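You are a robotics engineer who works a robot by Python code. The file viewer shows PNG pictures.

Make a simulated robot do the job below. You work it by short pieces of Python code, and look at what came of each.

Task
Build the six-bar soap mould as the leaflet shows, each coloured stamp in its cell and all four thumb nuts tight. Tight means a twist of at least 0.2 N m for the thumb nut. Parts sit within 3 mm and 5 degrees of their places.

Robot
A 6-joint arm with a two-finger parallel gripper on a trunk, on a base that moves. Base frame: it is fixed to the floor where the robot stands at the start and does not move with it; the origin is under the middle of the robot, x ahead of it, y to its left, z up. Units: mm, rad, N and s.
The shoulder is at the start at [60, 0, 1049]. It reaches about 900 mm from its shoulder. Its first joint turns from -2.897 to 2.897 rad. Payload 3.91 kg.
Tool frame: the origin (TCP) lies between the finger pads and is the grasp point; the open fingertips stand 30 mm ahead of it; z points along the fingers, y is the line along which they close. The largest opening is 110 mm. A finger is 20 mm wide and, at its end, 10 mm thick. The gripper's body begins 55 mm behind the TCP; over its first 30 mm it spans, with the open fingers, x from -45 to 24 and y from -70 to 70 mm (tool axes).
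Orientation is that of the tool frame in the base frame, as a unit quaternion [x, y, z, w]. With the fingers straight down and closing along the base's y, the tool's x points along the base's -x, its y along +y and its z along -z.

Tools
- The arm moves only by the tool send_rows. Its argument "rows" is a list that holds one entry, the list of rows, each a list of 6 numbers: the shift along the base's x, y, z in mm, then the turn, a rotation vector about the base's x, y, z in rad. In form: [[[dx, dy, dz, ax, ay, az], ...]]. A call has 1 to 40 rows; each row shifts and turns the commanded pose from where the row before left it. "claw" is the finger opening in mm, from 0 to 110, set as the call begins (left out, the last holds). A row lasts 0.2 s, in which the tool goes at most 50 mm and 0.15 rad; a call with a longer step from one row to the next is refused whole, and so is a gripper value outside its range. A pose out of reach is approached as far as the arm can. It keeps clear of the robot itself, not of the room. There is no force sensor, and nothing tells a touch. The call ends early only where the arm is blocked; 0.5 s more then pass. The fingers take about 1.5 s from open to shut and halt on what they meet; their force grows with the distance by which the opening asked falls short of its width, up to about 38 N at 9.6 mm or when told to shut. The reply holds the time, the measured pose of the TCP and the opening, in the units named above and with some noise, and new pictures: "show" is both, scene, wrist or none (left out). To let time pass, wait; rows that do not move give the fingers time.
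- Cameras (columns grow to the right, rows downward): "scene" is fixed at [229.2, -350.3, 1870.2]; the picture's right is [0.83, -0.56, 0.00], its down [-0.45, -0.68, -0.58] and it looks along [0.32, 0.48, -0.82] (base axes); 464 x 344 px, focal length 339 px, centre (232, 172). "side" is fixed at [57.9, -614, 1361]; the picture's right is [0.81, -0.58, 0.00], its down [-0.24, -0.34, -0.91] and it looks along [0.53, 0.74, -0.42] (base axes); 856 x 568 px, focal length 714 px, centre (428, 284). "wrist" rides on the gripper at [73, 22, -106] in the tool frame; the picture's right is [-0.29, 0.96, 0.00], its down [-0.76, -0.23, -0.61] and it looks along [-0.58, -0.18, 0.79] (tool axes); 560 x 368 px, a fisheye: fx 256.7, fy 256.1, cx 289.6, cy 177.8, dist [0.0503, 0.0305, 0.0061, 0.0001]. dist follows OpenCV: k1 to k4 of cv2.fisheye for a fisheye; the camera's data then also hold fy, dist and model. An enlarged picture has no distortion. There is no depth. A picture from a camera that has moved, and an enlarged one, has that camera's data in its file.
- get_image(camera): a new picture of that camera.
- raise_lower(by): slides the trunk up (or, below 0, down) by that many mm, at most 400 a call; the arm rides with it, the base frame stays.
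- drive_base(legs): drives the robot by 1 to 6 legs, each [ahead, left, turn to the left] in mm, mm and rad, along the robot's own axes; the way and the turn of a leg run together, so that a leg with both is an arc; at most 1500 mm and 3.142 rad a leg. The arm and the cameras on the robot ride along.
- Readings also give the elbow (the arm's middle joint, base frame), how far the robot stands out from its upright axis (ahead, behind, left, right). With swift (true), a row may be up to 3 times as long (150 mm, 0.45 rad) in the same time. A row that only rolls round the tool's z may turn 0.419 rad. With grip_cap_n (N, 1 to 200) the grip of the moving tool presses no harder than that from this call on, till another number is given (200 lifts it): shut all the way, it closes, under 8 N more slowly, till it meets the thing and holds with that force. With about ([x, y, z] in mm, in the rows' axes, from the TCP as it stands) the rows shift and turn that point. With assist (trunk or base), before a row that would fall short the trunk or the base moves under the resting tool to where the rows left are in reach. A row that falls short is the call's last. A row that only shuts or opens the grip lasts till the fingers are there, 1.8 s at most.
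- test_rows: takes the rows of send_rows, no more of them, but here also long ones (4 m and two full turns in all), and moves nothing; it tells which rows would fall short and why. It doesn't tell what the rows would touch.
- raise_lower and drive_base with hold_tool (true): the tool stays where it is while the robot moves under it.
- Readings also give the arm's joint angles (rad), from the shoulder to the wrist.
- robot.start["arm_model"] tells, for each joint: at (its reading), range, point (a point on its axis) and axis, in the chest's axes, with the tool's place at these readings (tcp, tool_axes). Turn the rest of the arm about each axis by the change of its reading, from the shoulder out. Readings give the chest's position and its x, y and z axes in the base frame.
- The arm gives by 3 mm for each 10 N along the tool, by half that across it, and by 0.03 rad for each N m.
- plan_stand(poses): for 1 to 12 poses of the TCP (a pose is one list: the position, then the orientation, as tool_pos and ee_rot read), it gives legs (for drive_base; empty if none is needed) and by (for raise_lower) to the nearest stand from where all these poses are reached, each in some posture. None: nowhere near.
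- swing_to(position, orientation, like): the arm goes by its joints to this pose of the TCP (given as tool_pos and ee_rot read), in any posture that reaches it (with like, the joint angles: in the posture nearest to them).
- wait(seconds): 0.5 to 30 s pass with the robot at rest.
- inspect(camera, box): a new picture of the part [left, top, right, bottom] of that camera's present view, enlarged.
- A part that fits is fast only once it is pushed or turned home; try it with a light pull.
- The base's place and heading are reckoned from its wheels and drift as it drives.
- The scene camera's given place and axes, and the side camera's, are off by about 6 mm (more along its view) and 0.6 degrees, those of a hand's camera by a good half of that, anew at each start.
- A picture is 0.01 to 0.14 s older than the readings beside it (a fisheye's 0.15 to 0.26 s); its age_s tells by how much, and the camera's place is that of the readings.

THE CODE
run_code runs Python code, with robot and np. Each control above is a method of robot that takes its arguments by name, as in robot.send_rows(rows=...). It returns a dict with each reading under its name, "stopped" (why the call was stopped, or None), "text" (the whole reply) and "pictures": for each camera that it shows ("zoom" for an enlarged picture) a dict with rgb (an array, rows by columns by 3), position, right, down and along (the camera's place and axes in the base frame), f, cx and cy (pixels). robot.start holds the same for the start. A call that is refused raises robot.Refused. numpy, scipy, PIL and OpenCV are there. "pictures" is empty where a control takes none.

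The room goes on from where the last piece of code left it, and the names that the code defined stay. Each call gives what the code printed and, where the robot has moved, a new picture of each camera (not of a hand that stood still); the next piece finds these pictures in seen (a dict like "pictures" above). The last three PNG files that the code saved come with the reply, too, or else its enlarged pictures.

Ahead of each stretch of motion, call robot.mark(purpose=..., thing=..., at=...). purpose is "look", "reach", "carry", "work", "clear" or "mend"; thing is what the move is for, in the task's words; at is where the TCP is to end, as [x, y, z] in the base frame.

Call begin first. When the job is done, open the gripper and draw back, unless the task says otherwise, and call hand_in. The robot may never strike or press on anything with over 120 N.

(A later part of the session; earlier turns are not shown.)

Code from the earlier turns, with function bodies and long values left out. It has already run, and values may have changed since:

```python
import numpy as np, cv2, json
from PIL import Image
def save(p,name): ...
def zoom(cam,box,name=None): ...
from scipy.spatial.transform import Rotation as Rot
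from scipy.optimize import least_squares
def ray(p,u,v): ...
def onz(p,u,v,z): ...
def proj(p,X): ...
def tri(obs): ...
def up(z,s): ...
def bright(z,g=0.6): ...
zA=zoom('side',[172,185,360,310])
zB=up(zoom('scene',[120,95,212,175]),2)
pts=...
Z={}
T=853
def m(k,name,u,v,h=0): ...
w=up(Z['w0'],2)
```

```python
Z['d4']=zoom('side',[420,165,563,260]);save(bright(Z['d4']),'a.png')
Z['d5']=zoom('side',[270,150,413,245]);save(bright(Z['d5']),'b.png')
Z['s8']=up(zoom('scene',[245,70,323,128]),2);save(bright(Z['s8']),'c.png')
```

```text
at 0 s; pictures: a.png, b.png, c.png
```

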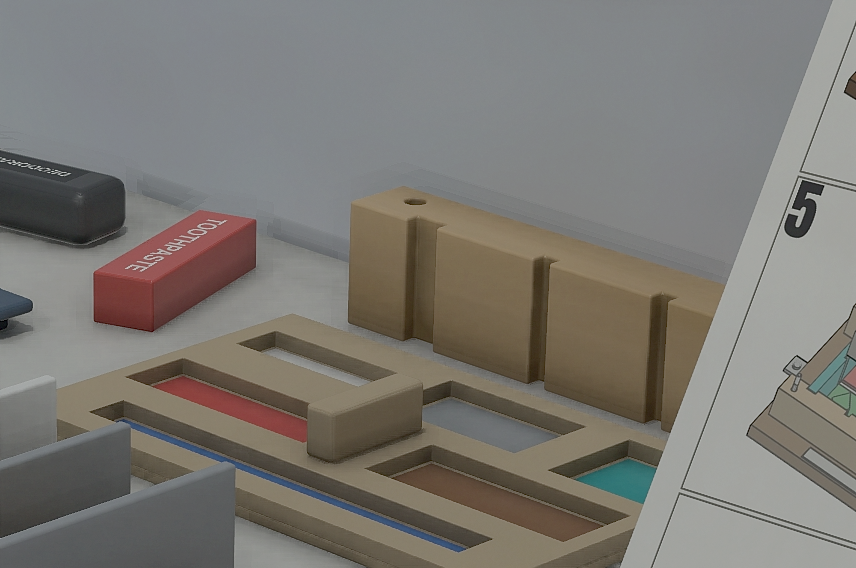

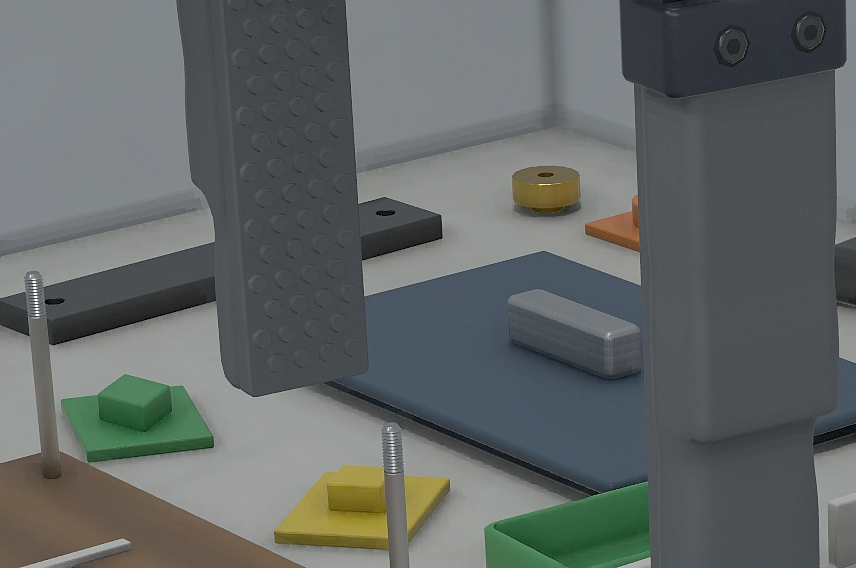

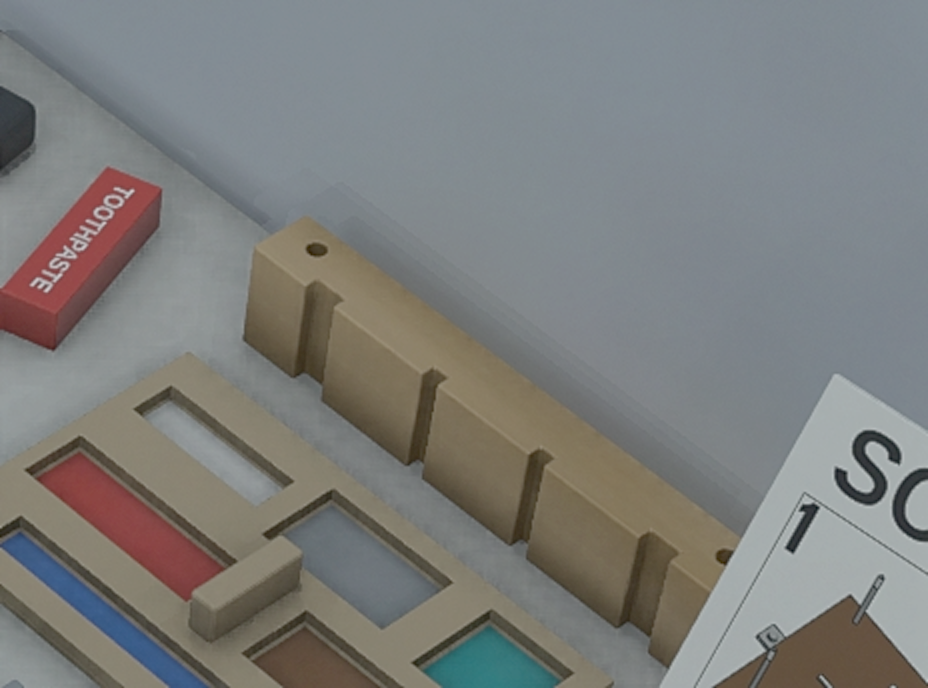

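```python
Z['zA']=zA;Z['zB']=zB
OBS=[] # (picture, cam, point, u, v)
def ob(name,*a):
    for k,u,v in a:
        OBS.append((k,name,u,v))
for k,(a,b) in pts.items(): ob(k,('zA',*a),('zB',*b))
ob('rBh1',('d4',414,202),('s8',316,249));ob('rBtfl',('d4',351,203),('s8',254,250));ob('rBbfl',('d4',349,322),('s8',245,339));ob('rBtbl',('d4',403,186),('s8',306,217))
ob('tp1',('d4',205,210),('s8',109,168));ob('tp2',('d4',256,219),('s8',161,188));ob('tray',('d4',293,314),('s8',188,352))
ob('nutFar',('d5',545,175),('s2',262,121));ob('bar1h2',('d5',385,213),('s2',139,171));ob('bar1h1',('d5',55,301),('s1',626,243));ob('lid',('d5',545,252),('s2',264,243));ob('tcorner',('d5',553,128),('s2',270,5))
ob('rFh1',('d1',156,131),('s5',423,78));ob('rFh2',('d1',710,371),('s5',771,399));ob('rFt1',('d1',103,126),('s5',385,68));ob('rFt2',('d1',144,101),('s5',421,38))
ob('rFt3',('d1',786,373),('s5',822,402));ob('rFt4',('d1',746,407),('s5',785,437));ob('rFb1',('d1',91,234),('s5',368,110));ob('rFb4',('d1',720,529),('s5',757,473))
ob('nutR1',('d1',61,339),('s5',325,269),('d2',395,153),('w2',654,382));ob('bar2h1',('d2',102,198),('s5',111,304),('w2',678,305));ob('bar2h2',('d2',515,438),('s5',368,579),('w2',531,355))
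ob('pur1',('d2',148,80),('s5',156,150));ob('pur2',('d2',274,148),('s5',240,232));ob('pur3',('d2',354,97),('s5',304,179))
ob('bar2b',('d2',518,519),('s5',359,637));ob('bar2t',('d2',594,435),('s5',421,577));ob('bar2t2',('d2',109,159),('s5',119,260))
ob('tealB1',('zA',117,78),('s1',270,343));ob('tealB2',('zA',395,27),('s1',532,241));ob('tealB3',('zA',402,117),('s1',547,315));ob('tealB4',('zA',141,177),('s1',301,426))
ob('f1',('d3',259,336),('d5',253,397));ob('f2',('d3',322,322),('d5',368,372));ob('f3',('d3',487,467),('s7',863,508));ob('f4',('d3',560,454),('s7',899,485))
Z['w2']=up(Z['w0'],2)
KNOWN={'f1':(321,-67.4,1153.2),'f2':(341,-67.4,1153.2),'f3':(321,-187.4,1153.2),'f4':(341,-187.4,1153.2)}
def camof(k): return {'s':'scene','d':'side','w':'wrist'}.get(k[0]) or {'zA':'side','zB':'scene'}[k]
def corr(p,c):
    q=dict(p);R=Rot.from_rotvec(c[3:]/1000.).as_matrix()
    q['position']=np.array(p['position'])+c[:3]
    for a in('right','down','along'):q[a]=R@np.array(p[a])
    return q
names=sorted({o[1] for o in OBS})
X0=np.array([KNOWN[n] if n in KNOWN else tri([(Z[k],u,v) for k,nn,u,v in OBS if nn==n])[0] for n in names])
ci={'scene':0,'side':1,'wrist':2}
levels=[['cFRlow','rBbfl','rFb1','rFb4','bar2b','tealB3','tealB4','tcorner'],['FLtop','BLtop','BRtop','FRtop'],['FLb','BLb','BRb','FRb','cFL','cFR','cBR'],['rBh1','rFh1','rFh2','rBtfl','rBtbl','rFt1','rFt2','rFt3','rFt4'],['bar1h1','bar1h2','bar2h1','bar2h2','bar2t','bar2t2'],['nutFar','nutR1']]
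def res(x):
    C=x[:18].reshape(3,6);X=dict(zip(names,x[18:].reshape(-1,3)));r=[]
    for k,n,u,v in OBS: r+=list((proj(corr(Z[k],C[ci[camof(k)]]),X[n])[0]-(u,v))/1.5)
    for i,s in enumerate((1,1,.55)): r+=list(C[i,:3]/(6*s))+list(C[i,3:]/(8*s))
    for n in KNOWN: r+=list((X[n]-KNOWN[n])/1.0)
    for L in levels:
        z=np.array([X[n][2] for n in L]);r+=list((z-z.mean())/.4)
    for s in('FL','BL','BR','FR'): r+=list((X[s+'top']-X[s+'b'])[:2]/.3)
    return np.array(r)
sol=least_squares(res,np.r_[np.zeros(18),X0.ravel()],loss='soft_l1')
C0=sol.x[:18].reshape(3,6);P0=dict(zip(names,sol.x[18:].reshape(-1,3)));print(C0,np.sqrt(np.mean(sol.fun**2)))
for n in names:print(n,P0[n])
```

```text
[[-10.3    0.51  -0.27 -10.47 -14.27   0.89]
 [ -0.48   0.44   0.85   0.96   1.94   1.79]
 [  0.11  -1.66   0.65  -1.52  -0.92   0.06]] 0.43649634402164933
BLb [579.49 617.67 879.35]
BLtop [579.53 617.62 948.3 ]
BRb [602.27 424.68 879.27]
BRtop [602.26 424.7  948.28]
FLb [424.72 599.59 879.37]
FLtop [424.86 599.53 948.26]
FRb [447.38 406.58 879.28]
FRtop [447.45 406.57 948.35]
bar1h1 [667.85 808.19 871.63]
bar1h2 [820.94 834.94 871.62]
bar2b [ 534.26 -259.37  861.65]
bar2h1 [531.17 -89.09 871.56]
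bar2h2 [ 549.09 -244.08  871.68]
bar2t [ 568.13 -255.86  871.61]
bar2t2 [546.69 -74.39 871.69]
cBR [619.24 400.87 879.23]
cFL [386.97 615.74 879.2 ]
cFR [415.31 377.75 879.12]
cFRlow [415.51 380.18 861.66]
f1 [ 321.37  -67.58 1153.17]
f2 [ 340.83  -67.34 1153.12]
f3 [ 320.43 -187.27 1153.95]
f4 [ 341.53 -187.3  1152.51]
lid [844.65 752.18 872.22]
nutFar [892.05 831.71 875.54]
nutR1 [ 620.21 -130.03  875.55]
pur1 [595.62 -38.68 865.39]
pur2 [604.16 -91.91 863.11]
pur3 [644.41 -88.65 866.23]
r1b [570.7  543.12 882.08]
r1f [449.91 529.17 882.5 ]
r2b [576.95 493.43 881.34]
r2f [456.36 480.76 881.34]
rBbfl [965.32 477.08 861.65]
rBh1 [981.76 464.   905.86]
rBtbl [989.27 479.24 905.96]
rBtfl [962.97 475.43 905.91]
rFb1 [693.7  -76.25 861.63]
rFb4 [ 722.44 -301.53  861.69]
rFh1 [705.18 -90.06 905.93]
rFh2 [ 728.92 -284.96  906.  ]
rFt1 [693.51 -76.54 905.85]
rFt2 [717.81 -73.46 906.  ]
rFt3 [ 746.39 -298.34  905.92]
rFt4 [ 721.87 -300.61  905.74]
ribL [504.72 582.6  882.05]
ribR [521.42 439.55 881.8 ]
tcorner [955.64 932.27 861.62]
tealB1 [484.03 792.04 907.06]
tealB2 [616.19 792.14 906.67]
tealB3 [616.04 793.33 861.7 ]
tealB4 [485.8  785.06 861.67]
tp1 [964.99 561.49 880.38]
tp2 [974.43 542.75 880.13]
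tray [937.61 474.87 870.87]
at 0 s; pictures: none, as the robot has not moved
```

```python
def Zc(k): return corr(Z[k],C0[ci[camof(k)]])
T=861.6
ang=np.arctan2(*(P0['BRb']-P0['BLb']+P0['FRb']-P0['FLb'])[[0,1]]*[1,-1]);print('mould angle',np.degrees(ang))
e=[onz(Zc('s5'),0,435,T),onz(Zc('s5'),228,688,T),onz(Zc('zB'),0,205,T),onz(Zc('zB'),412,688,T)];print(e)
wl=[onz(Zc('s2'),270,5,T),onz(Zc('s8'),0,32,T),onz(Zc('s8'),268,232,T),onz(Zc('s6'),927,470,T),onz(Zc('d4'),140,195,T),onz(Zc('d4'),347,262,T)];print(wl)
A0=np.radians(6.7)
def ab(X,A=A0): return np.array([X[0]*np.cos(A)+X[1]*np.sin(A),-X[0]*np.sin(A)+X[1]*np.cos(A),X[2]])
print('front',[ab(x) for x in e]);print('wall',[ab(x) for x in wl])
for n in names:print(n,ab(P0[n]))
print('platform',[onz(Zc('s7'),u,v,868) for u,v in [(440,345),(470,362),(540,470),(590,580),(605,660)]],[onz(Zc('d0'),u,v,868) for u,v in [(100,421),(130,440),(165,485),(188,560)]])
print('leaflet',[ab(tri([(Zc('s6'),*a),(Zc('d0'),*b)])[0]) for a,b in [((630,204),(576,122)),((750,510),(782,408))]], ab(onz(Zc('s6'),878,363,1108)))
print('box',[ab(tri([(Zc('s6'),*a),(Zc('d0'),*b)])[0]) for a,b in [((529,332),(482,262)),((575,391),(542,293))]])
```

```text
mould angle 6.714428616515791
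[array([ 457.87, -107.54,  861.6 ]), array([ 475.72, -244.73,  861.6 ]), array([367.3 , 718.58, 861.6 ]), array([404.1 , 363.67, 861.6 ])]
[array([957.56, 931.35, 861.6 ]), array([989.22, 666.01, 861.6 ]), array([1007.58,  518.34,  861.6 ]), array([1123.17, -386.79,  861.6 ]), array([992.03, 635.97, 861.6 ]), array([1005.66,  528.22,  861.6 ])]
front [array([ 442.2 , -160.22,  861.6 ]), array([ 443.91, -298.56,  861.6 ]), array([448.63, 670.82, 861.6 ]), array([443.77, 314.04, 861.6 ])]
wall [array([1059.69,  813.27,  861.6 ]), array([1060.17,  546.05,  861.6 ]), array([1061.17,  397.24,  861.6 ]), array([1070.38, -515.19,  861.6 ]), array([1059.45,  515.88,  861.6 ]), array([1060.41,  407.28,  861.6 ])]
BLb [647.59 545.84 879.35]
BLtop [647.63 545.79 948.3 ]
BRb [647.7  351.51 879.27]
BRtop [647.69 351.53 948.28]
FLb [491.78 545.94 879.37]
FLtop [491.9  545.87 948.26]
FRb [491.76 351.6  879.28]
FRtop [491.83 351.59 948.35]
bar1h1 [757.59 724.76 871.63]
bar1h2 [912.75 733.46 871.62]
bar2b [ 500.35 -319.93  861.65]
bar2h1 [ 517.15 -150.45  871.56]
bar2h2 [ 516.87 -306.47  871.68]
bar2t [ 534.4  -320.39  871.61]
bar2t2 [ 534.27 -137.67  871.69]
cBR [661.78 325.89 879.23]
cFL [456.16 566.39 879.2 ]
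cFR [456.54 326.72 879.12]
cFRlow [457.03 329.11 861.66]
f1 [ 311.29 -104.62 1153.17]
f2 [ 330.64 -106.64 1153.12]
f3 [ 296.39 -223.38 1153.95]
f4 [ 317.34 -225.86 1152.51]
lid [926.63 648.5  872.22]
nutFar [982.99 721.95 875.54]
nutR1 [ 600.81 -201.51  875.55]
pur1 [ 587.04 -107.91  865.39]
pur2 [ 589.31 -161.77  863.11]
pur3 [ 629.66 -163.23  866.23]
r1b [630.17 472.82 882.08]
r1f [508.58 473.06 882.5 ]
r2b [630.58 422.75 881.34]
r2f [509.34 424.23 881.34]
rBbfl [1014.39  361.2   861.65]
rBh1 [1029.19  346.29  905.86]
rBtbl [1038.43  360.55  905.96]
rBtfl [1011.86  359.83  905.91]
rFb1 [ 680.07 -156.66  861.63]
rFb4 [ 682.32 -383.75  861.69]
rFh1 [ 689.86 -171.72  905.93]
rFh2 [ 690.7  -368.06  906.  ]
rFt1 [ 679.85 -156.93  905.85]
rFt2 [ 704.33 -156.71  906.  ]
rFt3 [ 706.49 -383.39  905.92]
rFt4 [ 681.86 -382.78  905.74]
ribL [569.24 519.74 882.05]
ribR [569.15 375.72 881.8 ]
tcorner [1057.89  814.41  861.62]
tealB1 [573.13 730.15 907.06]
tealB2 [704.4  714.84 906.67]
tealB3 [704.4  716.04 861.7 ]
tealB4 [574.08 723.02 861.67]
tp1 [1023.91  445.07  880.38]
tp2 [1031.1   425.35  880.13]
tray [986.62 362.24 870.87]
platform [array([149.29, 167.25, 868.  ]), array([163.48, 141.22, 868.  ]), array([173.65,  34.04, 868.  ]), array([170.41, -57.1 , 868.  ]), array([ 155.9 , -110.24,  868.  ])] [array([147.18, 173.9 , 868.  ]), array([165.86, 116.01, 868.  ]), array([174.58,  17.2 , 868.  ]), array([160.37, -96.12, 868.  ])]
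leaflet [array([ 907.32,   58.04, 1125.52]), array([ 788.91, -368.56,  863.41])] [ 951.11 -356.74 1108.  ]
box [array([715.68,  66.44, 940.76]), array([690.86, -68.25, 943.85])]
at 0 s; pictures: none, as the robot has not moved
```

```python
np.set_printoptions(precision=4,suppress=True,linewidth=160)
for i in range(6):
    r=robot.get_image(camera='wrist');p=r['pictures']['wrist']
    print(r.get('tool_pos'),r.get('ee_rot'),r.get('finger_gap'),r.get('joint angles'),p['position'],p['right'],p['along'])
print(r.keys(),r['text'])
r=robot.inspect(camera='wrist',box=[370,80,470,160]);z=r['pictures']['zoom'];print({k:v for k,v in z.items() if k!='rgb'},z['rgb'].shape,r.keys());save(bright(z),'a.png')
r=robot.inspect(camera='wrist',box=[160,135,260,215]);z=r['pictures']['zoom'];print({k:v for k,v in z.items() if k!='rgb'},z['rgb'].shape);save(bright(z),'b.png')
print(p['dist'],p['down'])
```

```text
None None None None [ 258.5 -101.  1288. ] [ 0.2911  0.9567 -0.001 ] [ 0.5815 -0.1778 -0.7939]
None None None None [ 258.5 -101.  1288. ] [ 0.2911  0.9567 -0.001 ] [ 0.5815 -0.1778 -0.7939]
None None None None [ 258.5 -101.  1288. ] [ 0.2911  0.9567 -0.001 ] [ 0.5815 -0.1778 -0.7939]
None None None None [ 258.5 -101.  1288. ] [ 0.2911  0.9567 -0.001 ] [ 0.5815 -0.1778 -0.7939]
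None None None None [ 258.5 -101.  1288. ] [ 0.2911  0.9567 -0.001 ] [ 0.5815 -0.1778 -0.7939]
None None None None [ 258.5 -101.  1288. ] [ 0.2911  0.9567 -0.001 ] [ 0.5815 -0.1778 -0.7939]
dict_keys(['stopped', 'text', 'taken', 'pictures']) taken
{'position': array([ 258.5, -101. , 1288. ]), 'right': array([ 0.2911,  0.9567, -0.001 ]), 'down': array([ 0.7597, -0.2306,  0.6081]), 'along': array([ 0.5815, -0.1778, -0.7939]), 'f': 1064.9, 'cx': -343.7, 'cy': 563.5, 'age_s': 0.209} (560, 560, 3) dict_keys(['stopped', 'text', '4.15 times; it has an f, cx and cy of its own', 'pictures'])
{'position': array([ 258.5, -101. , 1288. ]), 'right': array([ 0.2911,  0.9567, -0.001 ]), 'down': array([ 0.7597, -0.2306,  0.6081]), 'along': array([ 0.5815, -0.1778, -0.7939]), 'f': 1295.8, 'cx': 709.6, 'cy': 295.5, 'age_s': 0.209} (560, 560, 3)
[0.0503 0.0305 0.0061 0.0001] [ 0.7597 -0.2306  0.6081]
at 0 s; pictures: a.png, b.png
```

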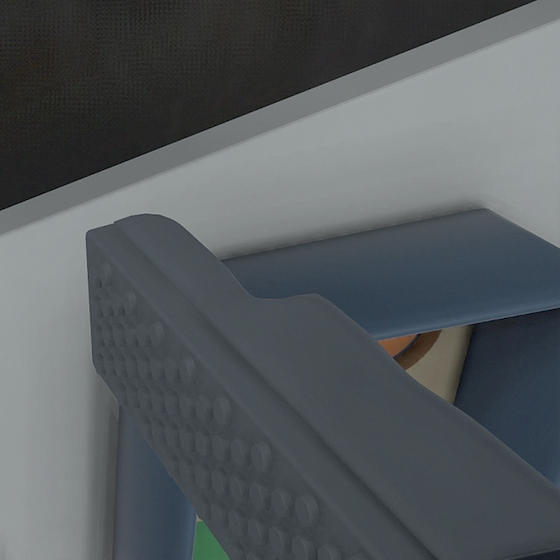

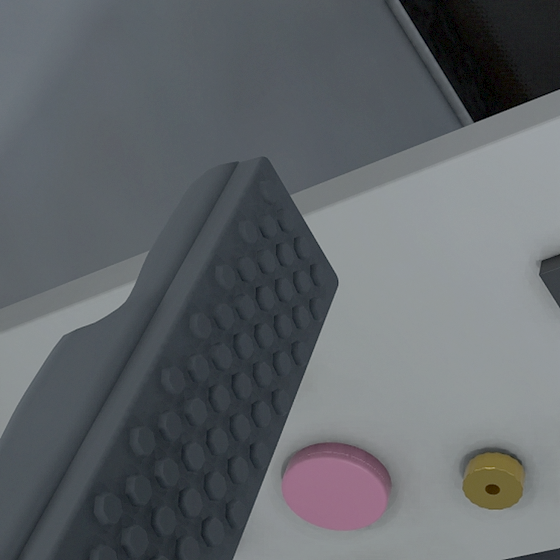

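```python
for i in range(3):
    r=robot.wait(seconds=0.5);p=robot.get_image(camera='wrist')['pictures']['wrist']
    print(r.get('tool_pos'),r.get('ee_rot'),r.get('finger_gap'),r.get('joint angles'),r['robot x, y, heading'],p['position'],p['right'],p['along'])
for rad in (200,230,260):
  for yaw in (-1.57,1.57):
    tgt=np.array([60+rad*.77,rad*.64,930])
    print(rad,yaw,robot.test_rows(rows=[[list(tgt-[331,-122.4,1183.2]+[0,0,100])+[0,0,yaw],[0,0,-100,0,0,0]]])['text'])
for rad in (660,680,695):
    tgt=np.array([60+rad,0,900])
    print(rad,robot.test_rows(rows=[[list(tgt-[331,-122.4,1183.2])+[0,0,0]]])['text'])
```

```text
[331.0, -122.4, 1183.3] [-0.001, 1.0, 0.001, 0.0] 110.0 [0.424, -0.023, 0.0, 1.578, 0.0, 1.587, -0.424] [-1.0, -0.7, 0.001] [ 258.5 -101.  1288.1] [ 0.291   0.9568 -0.0011] [ 0.5816 -0.1778 -0.7938]
[331.0, -122.4, 1183.2] [-0.001, 1.0, 0.001, 0.0] 110.0 [0.424, -0.023, 0.0, 1.578, 0.0, 1.587, -0.424] [-1.0, -0.7, 0.001] [ 258.5 -101.  1288. ] [ 0.2911  0.9567 -0.001 ] [ 0.5815 -0.1778 -0.7939]
[331.0, -122.4, 1183.2] [-0.001, 1.0, 0.001, 0.0] 110.0 [0.424, -0.023, 0.0, 1.578, 0.0, 1.587, -0.424] [-1.0, -0.7, 0.001] [ 258.5 -101.  1288.1] [ 0.2911  0.9567 -0.001 ] [ 0.5816 -0.1778 -0.7939]
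200 -1.57 every row is in reach
200 1.57 every row is in reach
230 -1.57 every row is in reach
230 1.57 every row is in reach
260 -1.57 every row is in reach
260 1.57 every row is in reach
660 every row is in reach
680 every row is in reach
695 every row is in reach
at 2 s; pictures: scene, wrist, side
```

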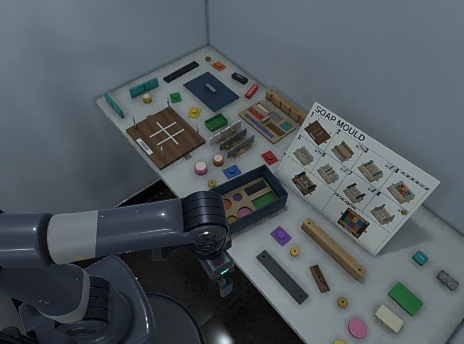

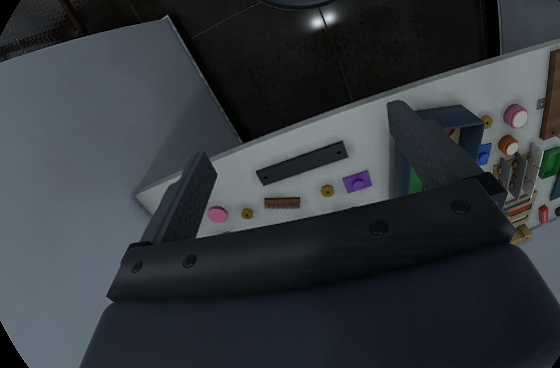

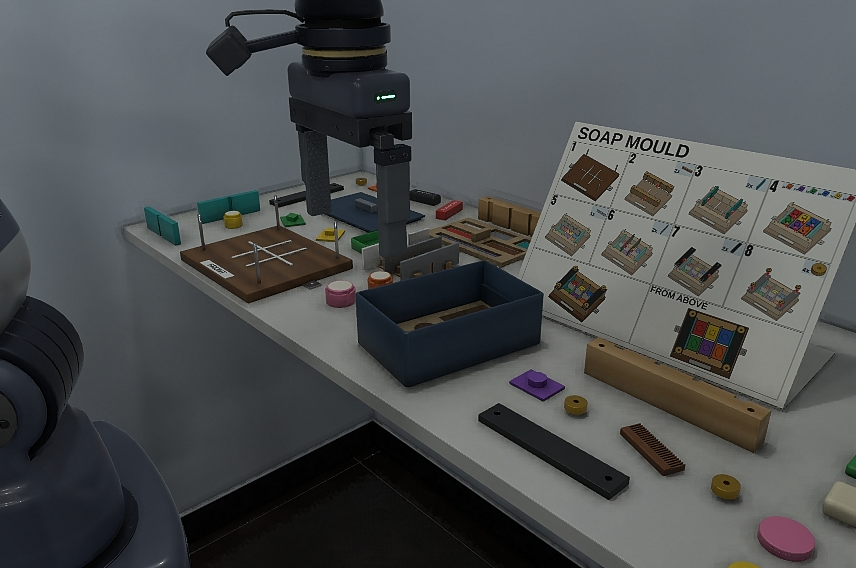

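```python
A0=np.radians(6.71)
RW=Rot.from_rotvec([0,0,A0])   # table frame -> base frame
def w2b(X): return RW.apply(X)
def b2w(X): return RW.inv().apply(X)
# nominal mount from the start readings
p=robot.get_image(camera='wrist')['pictures']['wrist']
def camR(p):
    M=np.stack([p['right'],p['down'],p['along']],1);U,_,Vt=np.linalg.svd(M);return Rot.from_matrix(U@Vt)
Rt0=Rot.from_quat([-0.001,1,0.0007,0]);MR=Rt0.inv()*camR(p);MP=Rt0.inv().apply(np.array(p['position'])-[331.0,-122.4,1183.23])
print(MP,MR.as_matrix().T)
def leg_to(a,b,head,cur):
    x,y,h=cur;t=w2b([a,b,0])[:2]-[x,y];dh=head+A0-h
    c=h+dh/2;s=1 if abs(dh)<1e-6 else np.sin(dh/2)/(dh/2)
    return [float((t[0]*np.cos(c)+t[1]*np.sin(c))/s),float((-t[0]*np.sin(c)+t[1]*np.cos(c))/s),float(dh)]
leg=leg_to(235,180,0,[-1,-.7,.001]);print(leg)
robot.mark(purpose='reach',thing='front side rail',at=[float(v) for v in w2b([566,58,1183])])
LAST=robot.drive_base(legs=[leg]);print(LAST['text'])
print(b2w(LAST['robot x, y, heading'][:2]+[0]))
```

```text
[  72.4569   21.6918 -104.8398] [[-0.293   0.9561  0.0023]
 [-0.7592 -0.2312 -0.6084]
 [-0.5812 -0.1801  0.7936]]
[225.32603267347298, 194.08095591708084, 0.11611159280881951]
clock: 3.7
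tool_pos: [557.0, 126.4, 1182.3]
ee_rot: [-0.059, 0.998, 0.0, 0.0]
finger_gap: 110.0
joint angles: [0.424, -0.023, 0.0, 1.578, 0.0, 1.587, -0.424]
elbow: [237.8, 227.4, 1410.8]
trunk travel left (down, up): [-489.0, 101.0]
robot x, y, heading: [214.3, 207.5, 0.123]
stands out: [382.0, 296.0, 296.0, 296.0]
chest position: [213.6, 209.7, 1048.2]
chest axes: [[0.9931, 0.1176, 0.0001], [-0.1176, 0.9931, -0.0001], [-0.0001, 0.0001, 1.0]]
[237.0772 181.039    0.    ]
at 4 s; pictures: scene, wrist, side
```

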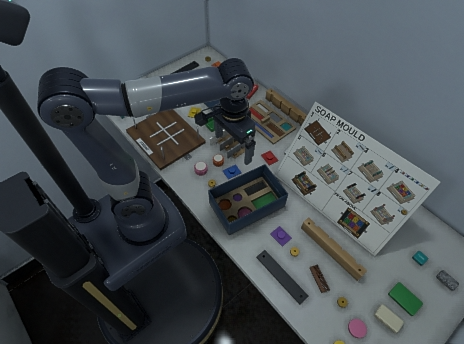

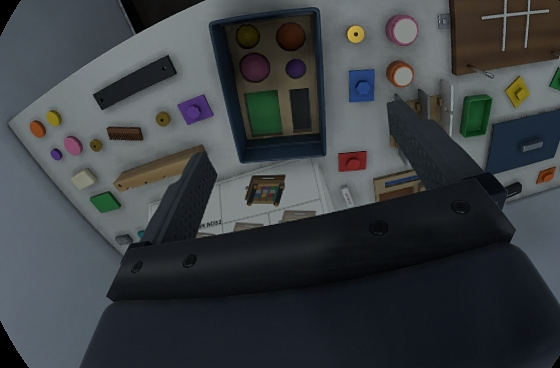

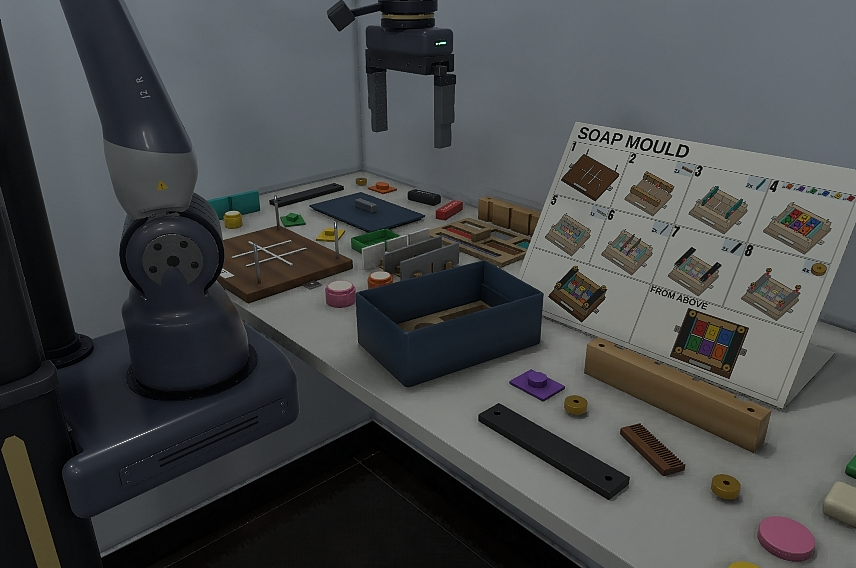

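```python
np.set_printoptions(precision=2,suppress=True,linewidth=160)
def toW(p):
    q=dict(p);q['position']=b2w(p['position'])
    for a in('right','down','along'):q[a]=b2w(p[a])
    return q
def toolpose(p=None):
    if p is None: p=toW(robot.get_image(camera='wrist')['pictures']['wrist'])
    R=camR(p)*MR.inv();return np.array(p['position'])-R.apply(MP),R
print(toolpose()[0],b2w(LAST['tool_pos']))
V={}   # all pictures, in the table frame
for k,z in Z.items():
    V[k]=toW(z);V[k]['cam']=camof(k)
def shot(key,cam,box=None,s=1):
    z=robot.inspect(camera=cam,box=[int(round(v)) for v in box])['pictures']['zoom'] if box is not None else robot.get_image(camera=cam)['pictures'][cam]
    z=toW(z);z['cam']=cam
    if s!=1:z=up(z,s)
    V[key]=z;return z
def sheet(keys,name,cols=None,g=.6):
    ims=[bright(V[k],g)['rgb'] if isinstance(k,str) else k for k in keys];cols=cols or len(ims)
    h=max(i.shape[0] for i in ims);w=max(i.shape[1] for i in ims);rows=-(-len(ims)//cols)
    S=np.zeros((rows*h,cols*w,3),np.uint8)
    for i,im in enumerate(ims):S[i//cols*h:i//cols*h+im.shape[0],i%cols*w:i%cols*w+im.shape[1]]=im
    Image.fromarray(S).save(name)
shot('w1a','wrist',[450,0,560,100]);shot('w1b','wrist',[325,15,425,115]);shot('w1c','wrist',[130,45,220,135]);shot('w1d','wrist',[80,110,210,200])
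sheet(['w1a','w1b'],'a.png');sheet(['w1c','w1d'],'b.png')
shot('d6','side',[330,30,473,155]);sheet(['d6'],'c.png')
```

```text
[ 567.08   61.34 1183.81] [ 567.95   60.45 1182.3 ]
at 4 s; pictures: a.png, b.png, c.png
```

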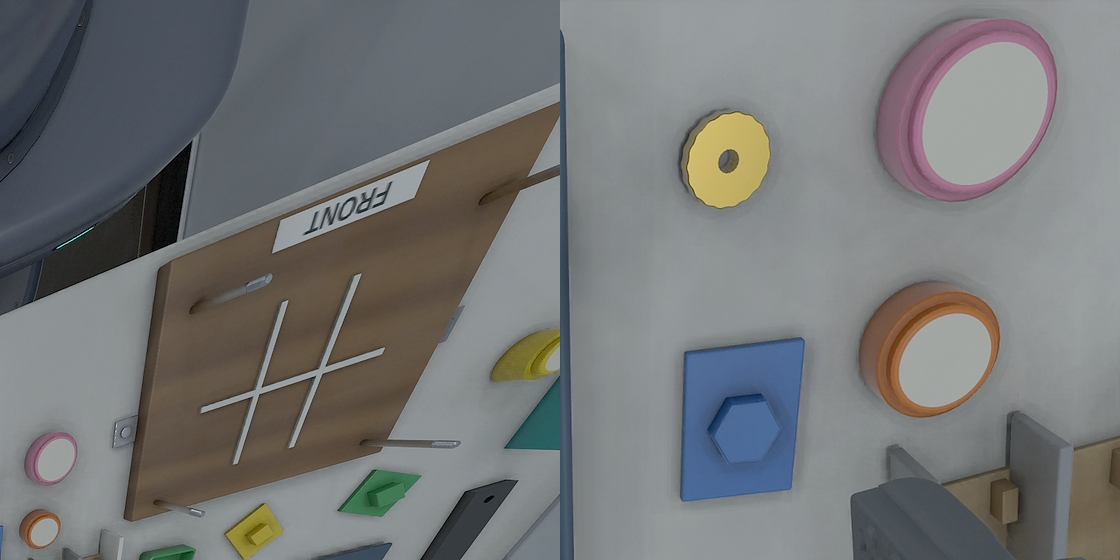

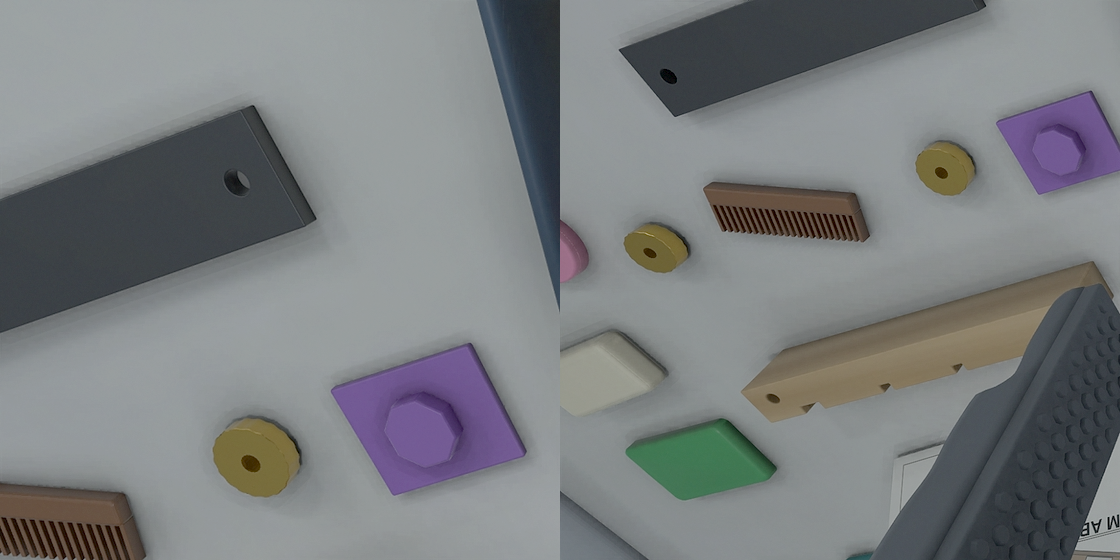

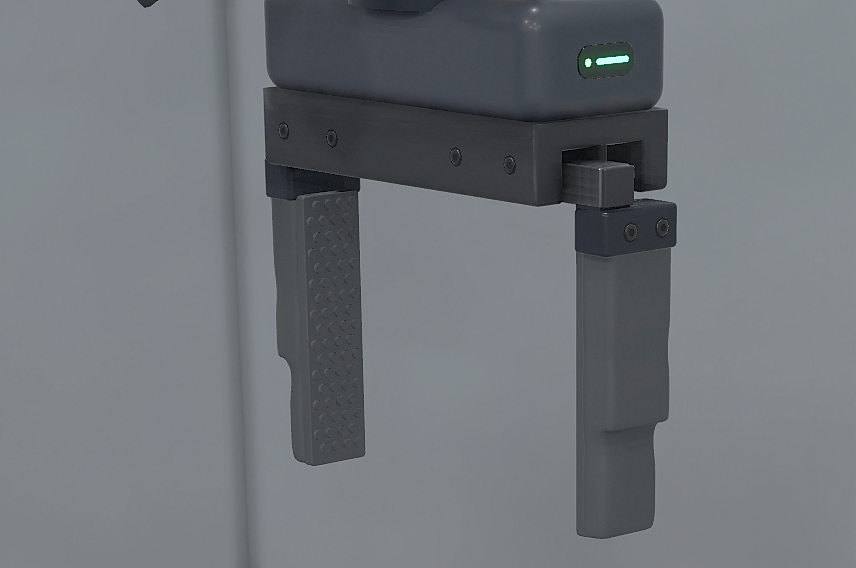

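```python
shot('w1e','wrist',[375,85,435,145]);shot('w1f','wrist',[175,140,235,200])
sheet(['w1e','w1f'],'a.png')
shot('w1g','wrist',[465,5,535,60]);shot('w1h','wrist',[455,45,515,100]);sheet(['w1g','w1h'],'b.png')
shot('s9','scene',[215,100,293,175],2);sheet(['s9'],'c.png')
```

```text
at 4 s; pictures: a.png, b.png, c.png
```

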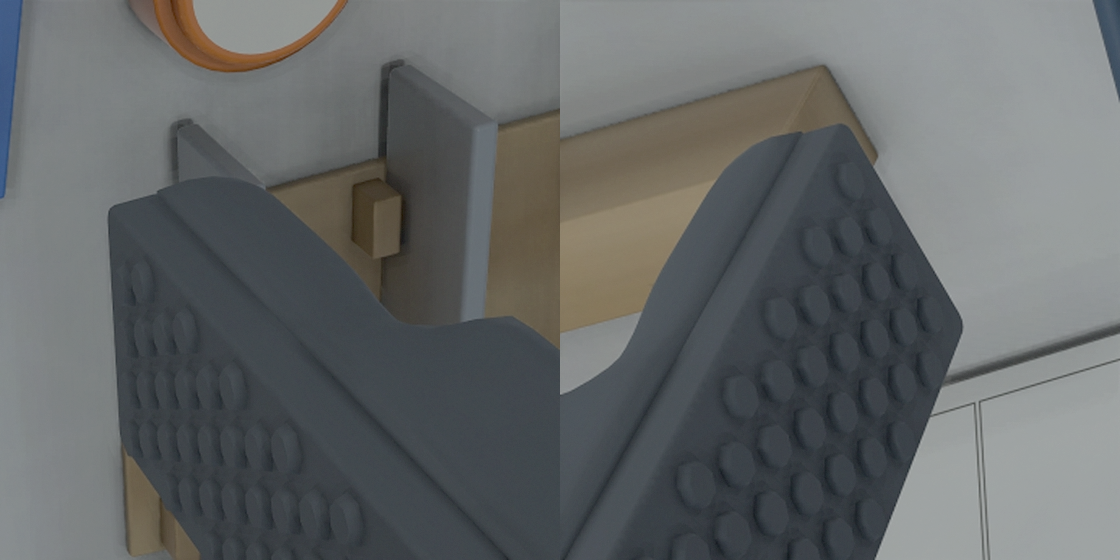

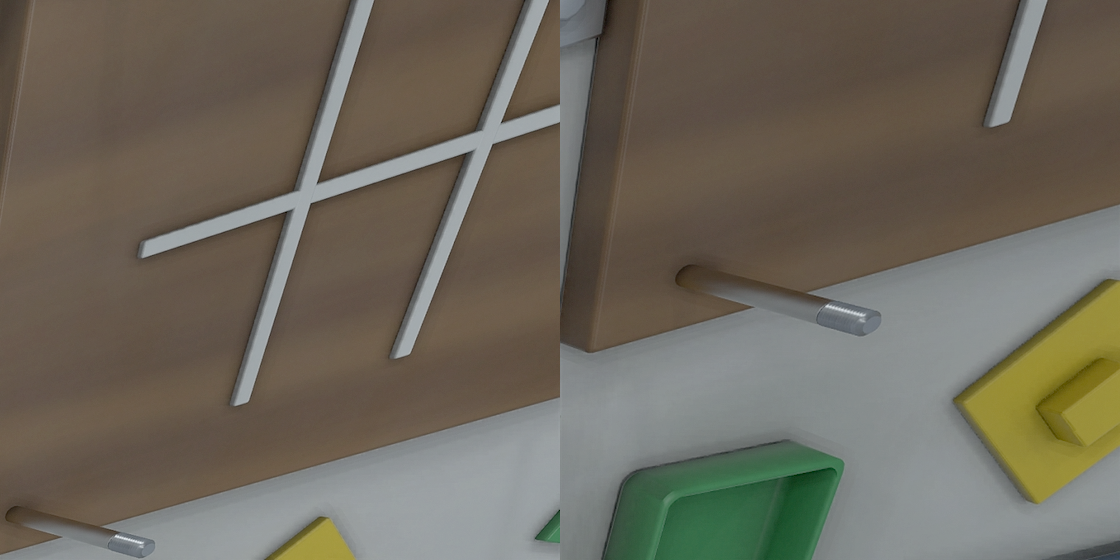

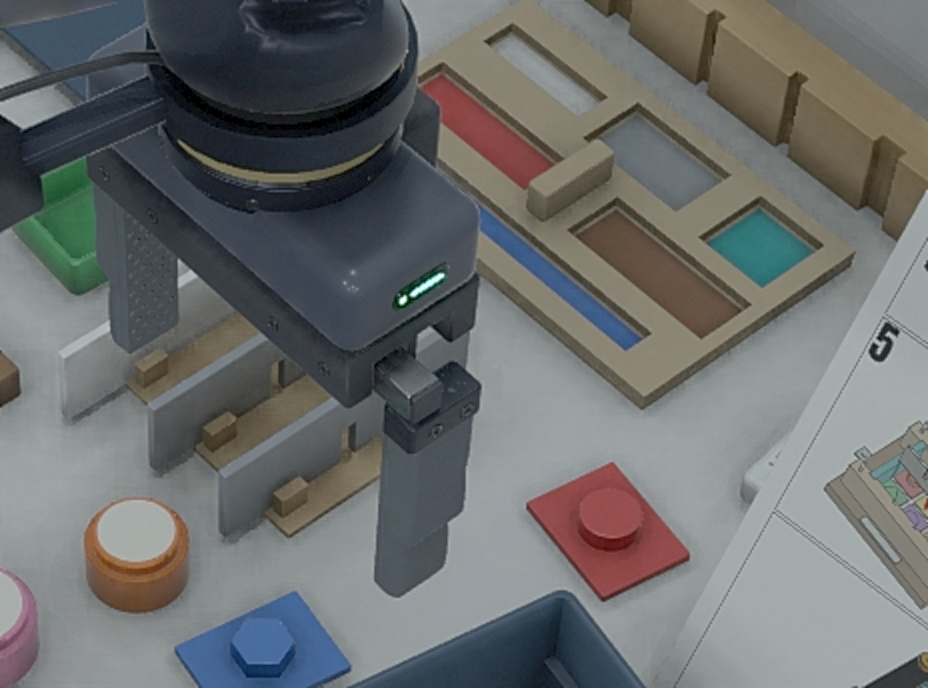

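```python
from scipy.sparse import lil_matrix
ST={}
STAND=['S0']
def station(name,r=None,stand=None):
    r=r or LAST
    P,R=toolpose()
    P2=b2w(r['tool_pos']);R2=RW.inv()*Rot.from_quat(r['ee_rot'])
    ST[name]=dict(Pc=P,Rc=R,P=(P+P2)/2,R=R*Rot.from_rotvec((R.inv()*R2).as_rotvec()/2),P2=P2,R2=R2,stand=stand or STAND[-1],gap=r['finger_gap'])
    global CUR;CUR=name
    return ST[name]
ST['st0']=dict(P=b2w([331.0,-122.4,1183.2]),R=RW.inv()*Rt0,stand='S0',gap=110)
STAND.append('S1');station('st1')
for k in V: V[k]['st']='st1' if (k.startswith('w1') or k in('d6','s9')) else 'st0'
_shot=shot
def shot(key,cam,box=None,s=1):
    z=_shot(key,cam,box,s);z['st']=CUR;return z
OB=[o for o in OBS if o[1] not in KNOWN]
def ob(name,*a):
    for k,u,v in a: OB.append((k,name,u,v))
TP={'t:Lo':(10,55,30),'t:Li':(-10,55,30),'t:Ro':(10,-55,30),'t:Ri':(-10,-55,30)}  # pad corners at full opening
TPS={k:.7 for k in TP}
ob('t:Lo',('d5',253,397),('d6',311,466),('w1e',107,203),('s9',131,355));ob('t:Li',('d5',368,372),('d6',365,456),('w1e',121,446),('s9',178,329))
ob('t:Ro',('w1f',284,122));ob('t:Ri',('w1f',404,326))
ob('t:scr1',('d3',515,150),('d6',631,232),('s9',436,430));ob('t:scr2',('d3',555,143),('d6',663,228),('s9',468,411))
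ob('t:b1',('d3',385,71),('d6',509,165),('s9',324,369));ob('t:b2',('d3',339,56),('d6',456,157),('s9',273,324));ob('t:b3',('d3',241,20),('d6',331,138),('s9',153,216));ob('t:b4',('d6',283,130),('s9',104,172),('d3',205,8))
ob('t:barR',('d3',412,118),('d6',535,206),('s9',349,406));ob('t:barR2',('d3',576,93),('d6',666,189),('s9',474,327))
ob('x1',('zA',412,290),('zB',443,296),('w1g',484,140),('w1a',319,373));ob('x2',('zA',479,327),('zB',506,359),('w1g',305,197),('w1a',259,392))
ob('FRb',('w1a',196,308));ob('FRtop',('w1a',268,279));ob('FLb',('w1a',487,199));ob('BLb',('w1a',367,442));ob('BLtop',('w1a',456,444));ob('BRb',('w1h',128,276));ob('BRtop',('w1h',314,322))
ob('bar1h1',('w1a',488,499));ob('nutL',('w1b',169,160),('s3',206,620));ob('bar2h1',('w1c',236,183));ob('nutR1',('w1c',251,463),('w1d',381,172))
ob('bar2h2',('w1d',108,76));ob('nutR2',('w1d',90,253),('s5',655,618));ob('rFh2',('w1d',213,398))
LEV=levels+[['x1','x2']];LEV[5]=['nutFar','nutR1','nutR2','nutL']
VERT=[(s+'top',s+'b') for s in('FL','BL','BR','FR')]
BA=dict(cam={'scene':np.zeros(6),'side':np.zeros(6),'wrist':np.zeros(6)},st={},stand={'S0':np.zeros(3)},pt={})
def rv(v): return Rot.from_rotvec(np.array(v)/1000.)
def stpose(s,B=None):
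    B=B or BA;S=ST[s];d=B['st'].get(s,np.zeros(6));e=B['stand'].get(S['stand'],np.zeros(3))
    Re=rv([0,0,e[2]]);c=np.array([560,300,0])
    return Re.apply(S['P']+d[:3]-c)+c+[e[0],e[1],0],Re*rv(d[3:])*S['R']
def cam(k,B=None):
    B=B or BA;p=V[k] if isinstance(k,str) else k;c=B['cam'][p['cam']];q=dict(p)
    if p['cam']=='wrist':
        P,R=stpose(p['st'],B);q['position']=P+R.apply(MP+c[:3]);M=(R*rv(c[3:])*MR).as_matrix()
    else:
        q['position']=np.array(p['position'])+c[:3];M=(rv(c[3:])*camR(p)).as_matrix()
    q['right'],q['down'],q['along']=M.T;return q
def runBA(verbose=True,sig=1.3):
    names=sorted({o[1] for o in OB});sts=sorted({V[o[0]]['st'] for o in OB if V[o[0]]['cam']=='wrist' or o[1][:2]=='t:'})
    stands=sorted({ST[s]['stand'] for s in sts}-{'S0'})
    blocks=[('cam',c,6) for c in BA['cam']]+[('st',s,6) for s in sts]+[('stand',s,3) for s in stands]+[('pt',n,3) for n in names]
    off={};x0=[]
    for t,n,d in blocks:
        off[t,n]=np.arange(len(x0),len(x0)+d)
        if n in BA[t]: v=BA[t][n]
        elif t!='pt': v=np.zeros(d)
        elif n in TP: v=TP[n]
        elif n[:2]=='t:':
            L=[]
            for k,nn,u,vv in OB:
                if nn==n:
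                    q=cam(k);P,R=stpose(q['st']);q['position']=R.inv().apply(q['position']-P)
                    for a in('right','down','along'):q[a]=R.inv().apply(q[a])
                    L.append((q,u,vv))
            v=tri(L)[0]
        else: v=tri([(cam(k),u,vv) for k,nn,u,vv in OB if nn==n])[0]
        x0+=list(v)
    x0=np.array(x0,float);keys=sorted({o[0] for o in OB});byk={k:[o for o in OB if o[0]==k] for k in keys}
    def unpack(x):
        B=dict(cam={},st={},stand={'S0':np.zeros(3)},pt={})
        for (t,n),i in off.items():B[t][n]=x[i]
        return B
    def res(x,dep=None):
        B=unpack(x);r=[]
        def add(v,*bl):
            r.extend(v)
            if dep is not None: dep.extend([np.concatenate([off[b] for b in bl if b in off])]*len(v))
        for k in keys:
            q=cam(k,B);s=q['st'];P,R=stpose(s,B)
            X=np.array([P+R.apply(B['pt'][o[1]]) if o[1][:2]=='t:' else B['pt'][o[1]] for o in byk[k]])
            e=(proj(q,X)-[o[2:] for o in byk[k]])/sig
            for o,ee in zip(byk[k],e): add(ee,('cam',q['cam']),('st',s),('stand',ST[s]['stand']),('pt',o[1]))
        for c,s in(('scene',1),('side',1),('wrist',.55)): add(B['cam'][c]/(np.array([6,6,6,8,8,8])*s),('cam',c))
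        for s in sts: add(B['st'][s]/[.7,.7,.7,2,2,2],('st',s))
        for s in stands: add(B['stand'][s]/[5,5,5],('stand',s))
        for n in TP:
            if n in names: add((B['pt'][n]-TP[n])/TPS[n],('pt',n))
        for L in LEV:
            L=[n for n in L if n in names]
            if L: z=np.array([B['pt'][n][2] for n in L]);add((z-z.mean())/.4,*[('pt',n) for n in L])
        for a,b in VERT: add((B['pt'][a]-B['pt'][b])[:2]/.2,('pt',a),('pt',b))
        return np.array(r)
    dep=[];res(x0,dep);J=lil_matrix((len(dep),len(x0)),dtype=int)
    for i,d in enumerate(dep):J[i,d]=1
    from scipy.optimize._numdiff import approx_derivative,group_columns
    G=group_columns(J)
    x=x0.copy()
    for it in range(8):
        f=res(x);Jm=approx_derivative(res,x,method='2-point',abs_step=1e-3,sparsity=(J,G)).toarray()
        w=(1+f**2/4)**-.25
        x=x-np.linalg.lstsq(Jm*w[:,None],f*w,rcond=None)[0]
    f=res(x);B=unpack(x)
    for t in B:BA[t].update(B[t])
    if verbose:
        print('rms',np.sqrt(np.mean(f**2)))
        for t in('cam','st','stand'):
            for n in B[t]:print(t,n,B[t][n])
        i=0
        for k in keys:
            for o in byk[k]:
                if np.hypot(*f[i:i+2])*sig>3:print('  out',o,f[i:i+2]*sig)
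                i+=2
runBA()
for n,v in BA['pt'].items():print(n,v,end='; ')
```

```text
rms 0.5344219599944197
cam scene [-4.95  0.04 -2.57 -9.48 -7.28 -0.27]
cam side [-0.11  2.69  0.7   1.54  3.51  0.13]
cam wrist [-1.67 -2.83  3.77  3.42  0.84 -2.4 ]
st st0 [ 0.08  0.02 -0.15 -0.66 -1.21  0.4 ]
st st1 [-0.02 -0.05  0.17 -0.16  1.48 -0.1 ]
stand S0 [0. 0. 0.]
stand S1 [-0.97 -2.84 -0.87]
  out ('s2', 'tcorner', 270, 5) [-3.09  0.32]
  out ('s9', 't:Lo', 131, 355) [-2.08  2.29]
  out ('s9', 't:Li', 178, 329) [ 1.47 -3.35]
  out ('w1a', 'BLb', 367, 442) [-3.76  0.15]
BLb [646.81 542.89 880.45]; BLtop [646.89 542.81 948.71]; BRb [646.31 348.73 880.31]; BRtop [646.2  348.77 948.79]; FLb [492.   544.11 880.34]; FLtop [492.11 544.05 948.74]; FRb [491.32 349.7  880.37]; FRtop [491.44 349.64 948.83]; bar1h1 [756.51 720.77 872.58]; bar1h2 [910.47 728.2  872.57]; bar2b [ 498.23 -319.67  862.69]; bar2h1 [ 515.37 -151.09  872.58]; bar2h2 [ 514.78 -306.26  872.61]; bar2t [ 532.12 -320.23  872.58]; bar2t2 [ 532.36 -138.27  872.7 ]; cBR [660.17 323.13 880.23]; cFL [456.34 564.47 880.17]; cFR [456.15 325.05 880.05]; cFRlow [456.58 327.47 862.68]; lid [923.98 643.38 873.15]; nutFar [980.2  716.38 876.36]; nutL [560.35 159.65 876.37]; nutR1 [ 598.35 -201.97  876.42]; nutR2 [ 592.24 -393.82  876.29]; pur1 [ 584.75 -108.87  866.55]; pur2 [ 586.88 -162.5   864.27]; pur3 [ 626.95 -164.08  867.38]; r1b [629.25 470.03 882.96]; r1f [508.35 471.04 883.34]; r2b [629.49 420.01 882.25]; r2f [508.96 422.21 882.23]; rBbfl [1009.85  356.44  862.71]; rBh1 [1024.46  341.31  906.8 ]; rBtbl [1033.61  355.42  906.93]; rBtfl [1007.34  354.88  906.86]; rFb1 [ 677.11 -157.64  862.67]; rFb4 [ 678.9  -383.68  862.72]; rFh1 [ 686.81 -172.75  906.87]; rFh2 [ 687.07 -368.14  906.97]; rFt1 [ 676.94 -157.99  906.77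]; rFt2 [ 701.19 -157.88  906.97]; rFt3 [ 702.82 -383.39  906.84]; rFt4 [ 678.48 -382.7   906.58]; ribL [568.83 517.32 882.87]; ribR [568.31 373.39 882.73]; t:Li [-9.99 55.36 30.01]; t:Lo [ 9.75 55.42 30.02]; t:Ri [ -9.63 -55.45  29.98]; t:Ro [  9.9  -55.24  29.82]; t:b1 [ 22.63 -44.4  -63.99]; t:b2 [ 22.81 -24.07 -63.9 ]; t:b3 [ 22.53  26.36 -63.84]; t:b4 [ 22.06  47.66 -63.59]; t:barR [ 20.69 -52.22 -54.61]; t:barR2 [-23.6  -53.19 -54.33]; t:scr1 [  4.66 -69.73 -48.5 ]; t:scr2 [ -6.02 -70.25 -48.5 ]; tcorner [1054.71  807.7   862.63]; tealB1 [573.46 727.84 907.6 ]; tealB2 [703.92 711.45 907.28]; tealB3 [703.56 712.35 862.71]; tealB4 [574.03 720.29 862.66]; tp1 [1019.43  439.7   881.5 ]; tp2 [1026.46  420.01  881.27]; tray [982.19 357.43 872.07]; x1 [569.62 471.16 881.79]; x2 [569.26 421.5  881.72];
at 4 s; pictures: none, as the robot has not moved
```

```python
DOWN=Rot.from_quat([0,1,0,0])
def ori(deg): return Rot.from_euler('z',deg,degrees=True)*DOWN   # 0: camera toward the robot, -90: camera left
def yawof(R): 
    x=R.apply([-1,0,0]);return np.degrees(np.arctan2(x[1],x[0]))
CMD=list(stpose('st1'))
def mkpath(P0,R0,vias,R1=None,v=44,rad=60,rspan=(0,1),spin=None,w=.135,acc=2.0):
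    pts=[np.array(P0,float)]+[np.array(p,float) for p in vias];D=[pts[0]]
    for i in range(1,len(pts)-1):
        a,b,c=pts[i-1:i+2];l1=np.linalg.norm(b-a);l2=np.linalg.norm(c-b)
        r1=min(rad,l1*(1 if i==1 else .5));r2=min(rad,l2*(1 if i==len(pts)-2 else .5))
        s=b+(a-b)*r1/max(l1,1e-9);e=b+(c-b)*r2/max(l2,1e-9)
        D+=[(1-t)**2*s+2*t*(1-t)*b+t*t*e for t in np.linspace(0,1,16)]
    D.append(pts[-1]);D=np.array(D);S=np.r_[0,np.cumsum(np.linalg.norm(np.diff(D,axis=0),axis=1)+1e-9)]
    R1=R0 if R1 is None else R1
    if spin is None: spin=0.
    Rs=Rot.from_rotvec([0,0,spin]);rvv=(R1*(Rs*R0).inv()).as_rotvec();angle=abs(spin)+np.linalg.norm(rvv)
    u=np.linspace(0,1,801);ro=np.clip((u-rspan[0])/(rspan[1]-rspan[0]),0,1)
    cost=np.maximum(np.diff(u)*S[-1]/v,np.diff(ro)*angle/w)+1e-9
    Cc=np.r_[0,np.cumsum(cost)];tot=Cc[-1]
    n=max(1,int(np.ceil(tot+min(acc,tot*1.0))));ta=min(acc,n/2)
    t=np.linspace(0,n,n*20+1);sp=np.minimum(1,np.minimum(t,n-t)/ta);d=np.r_[0,np.cumsum((sp[1:]+sp[:-1])/2)];d=(d/d[-1])[::20]
    U=np.interp(d*tot,Cc,u);out=[]
    for x in U:
        f=np.interp(x,u,ro)
        out.append((np.array([np.interp(x*S[-1],S,D[:,j]) for j in range(3)]),Rot.from_rotvec(rvv*f)*Rot.from_rotvec([0,0,spin*f])*R0))
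    return out
def torows(path): return [[float(x) for x in np.r_[w2b(b[0]-a[0]),w2b((b[1]*a[1].inv()).as_rotvec())]] for a,b in zip(path[:-1],path[1:])]
def mark(purpose,thing,at): robot.mark(purpose=purpose,thing=thing,at=[round(float(v),1) for v in w2b(at)])
NST=[1]
def state(tag=''):
    NST[0]+=1;s='st%d'%NST[0];station(s);P,R=stpose(s)
    print(tag,s,'t',LAST['clock'],'pos',P,'-cmd',P-CMD[0],'rot-cmd mrad',(R*CMD[1].inv()).as_rotvec()*1000,'yaw %.2f'%yawof(R),'gap',LAST['finger_gap'],'q',np.array(LAST['joint angles']),'stopped:',LAST['stopped'])
def send(path,claw=None,test=True,tag='',**kw):
    global LAST
    rows=torows(path)
    for i in range(0,len(rows),40):
        ch=rows[i:i+40]
        if test:
            t=robot.test_rows(rows=[ch])['text']
            if 'every row is in reach' not in t: raise RuntimeError(t)
        if claw is not None: kw['claw']=claw
        LAST=robot.send_rows(rows=[ch],**kw)
        CMD[0],CMD[1]=path[min(i+40,len(rows))]
        if LAST['stopped']: print(LAST['text']);break
    state(tag)
def go(vias,R1=None,claw=None,test=True,tag='',cap=None,**kw):
    ex={} if cap is None else {'grip_cap_n':cap}
    send(mkpath(CMD[0],CMD[1],vias,R1,**kw),claw,test,tag,**ex)
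def grip(claw,cap=None,tag='grip'):
    global LAST
    ex={} if cap is None else {'grip_cap_n':cap}
    LAST=robot.send_rows(rows=[[[0,0,0,0,0,0]]],claw=claw,**ex);state(tag)
pt=BA['pt'];c=(pt['rFh1']+pt['rFh2'])/2;print(c)
tgt=[c[0]+2,c[1]+15,995]
mark('reach','front side rail',tgt)
go([[660,c[1]+40,1110],tgt],ori(-90),claw=60,rad=120,rspan=(0,.85))
```

```text
[ 686.94 -270.44  906.92]
 st2 t 7.8 pos [ 689.88 -256.84  994.72] -cmd [ 0.94 -1.39 -0.28] rot-cmd mrad [-1.48 -0.12  3.38] yaw -89.81 gap 59.8 q [ 0.84  0.89  0.    0.89 -0.    1.36  0.73] stopped: None
at 8 s; pictures: scene, wrist, side
```

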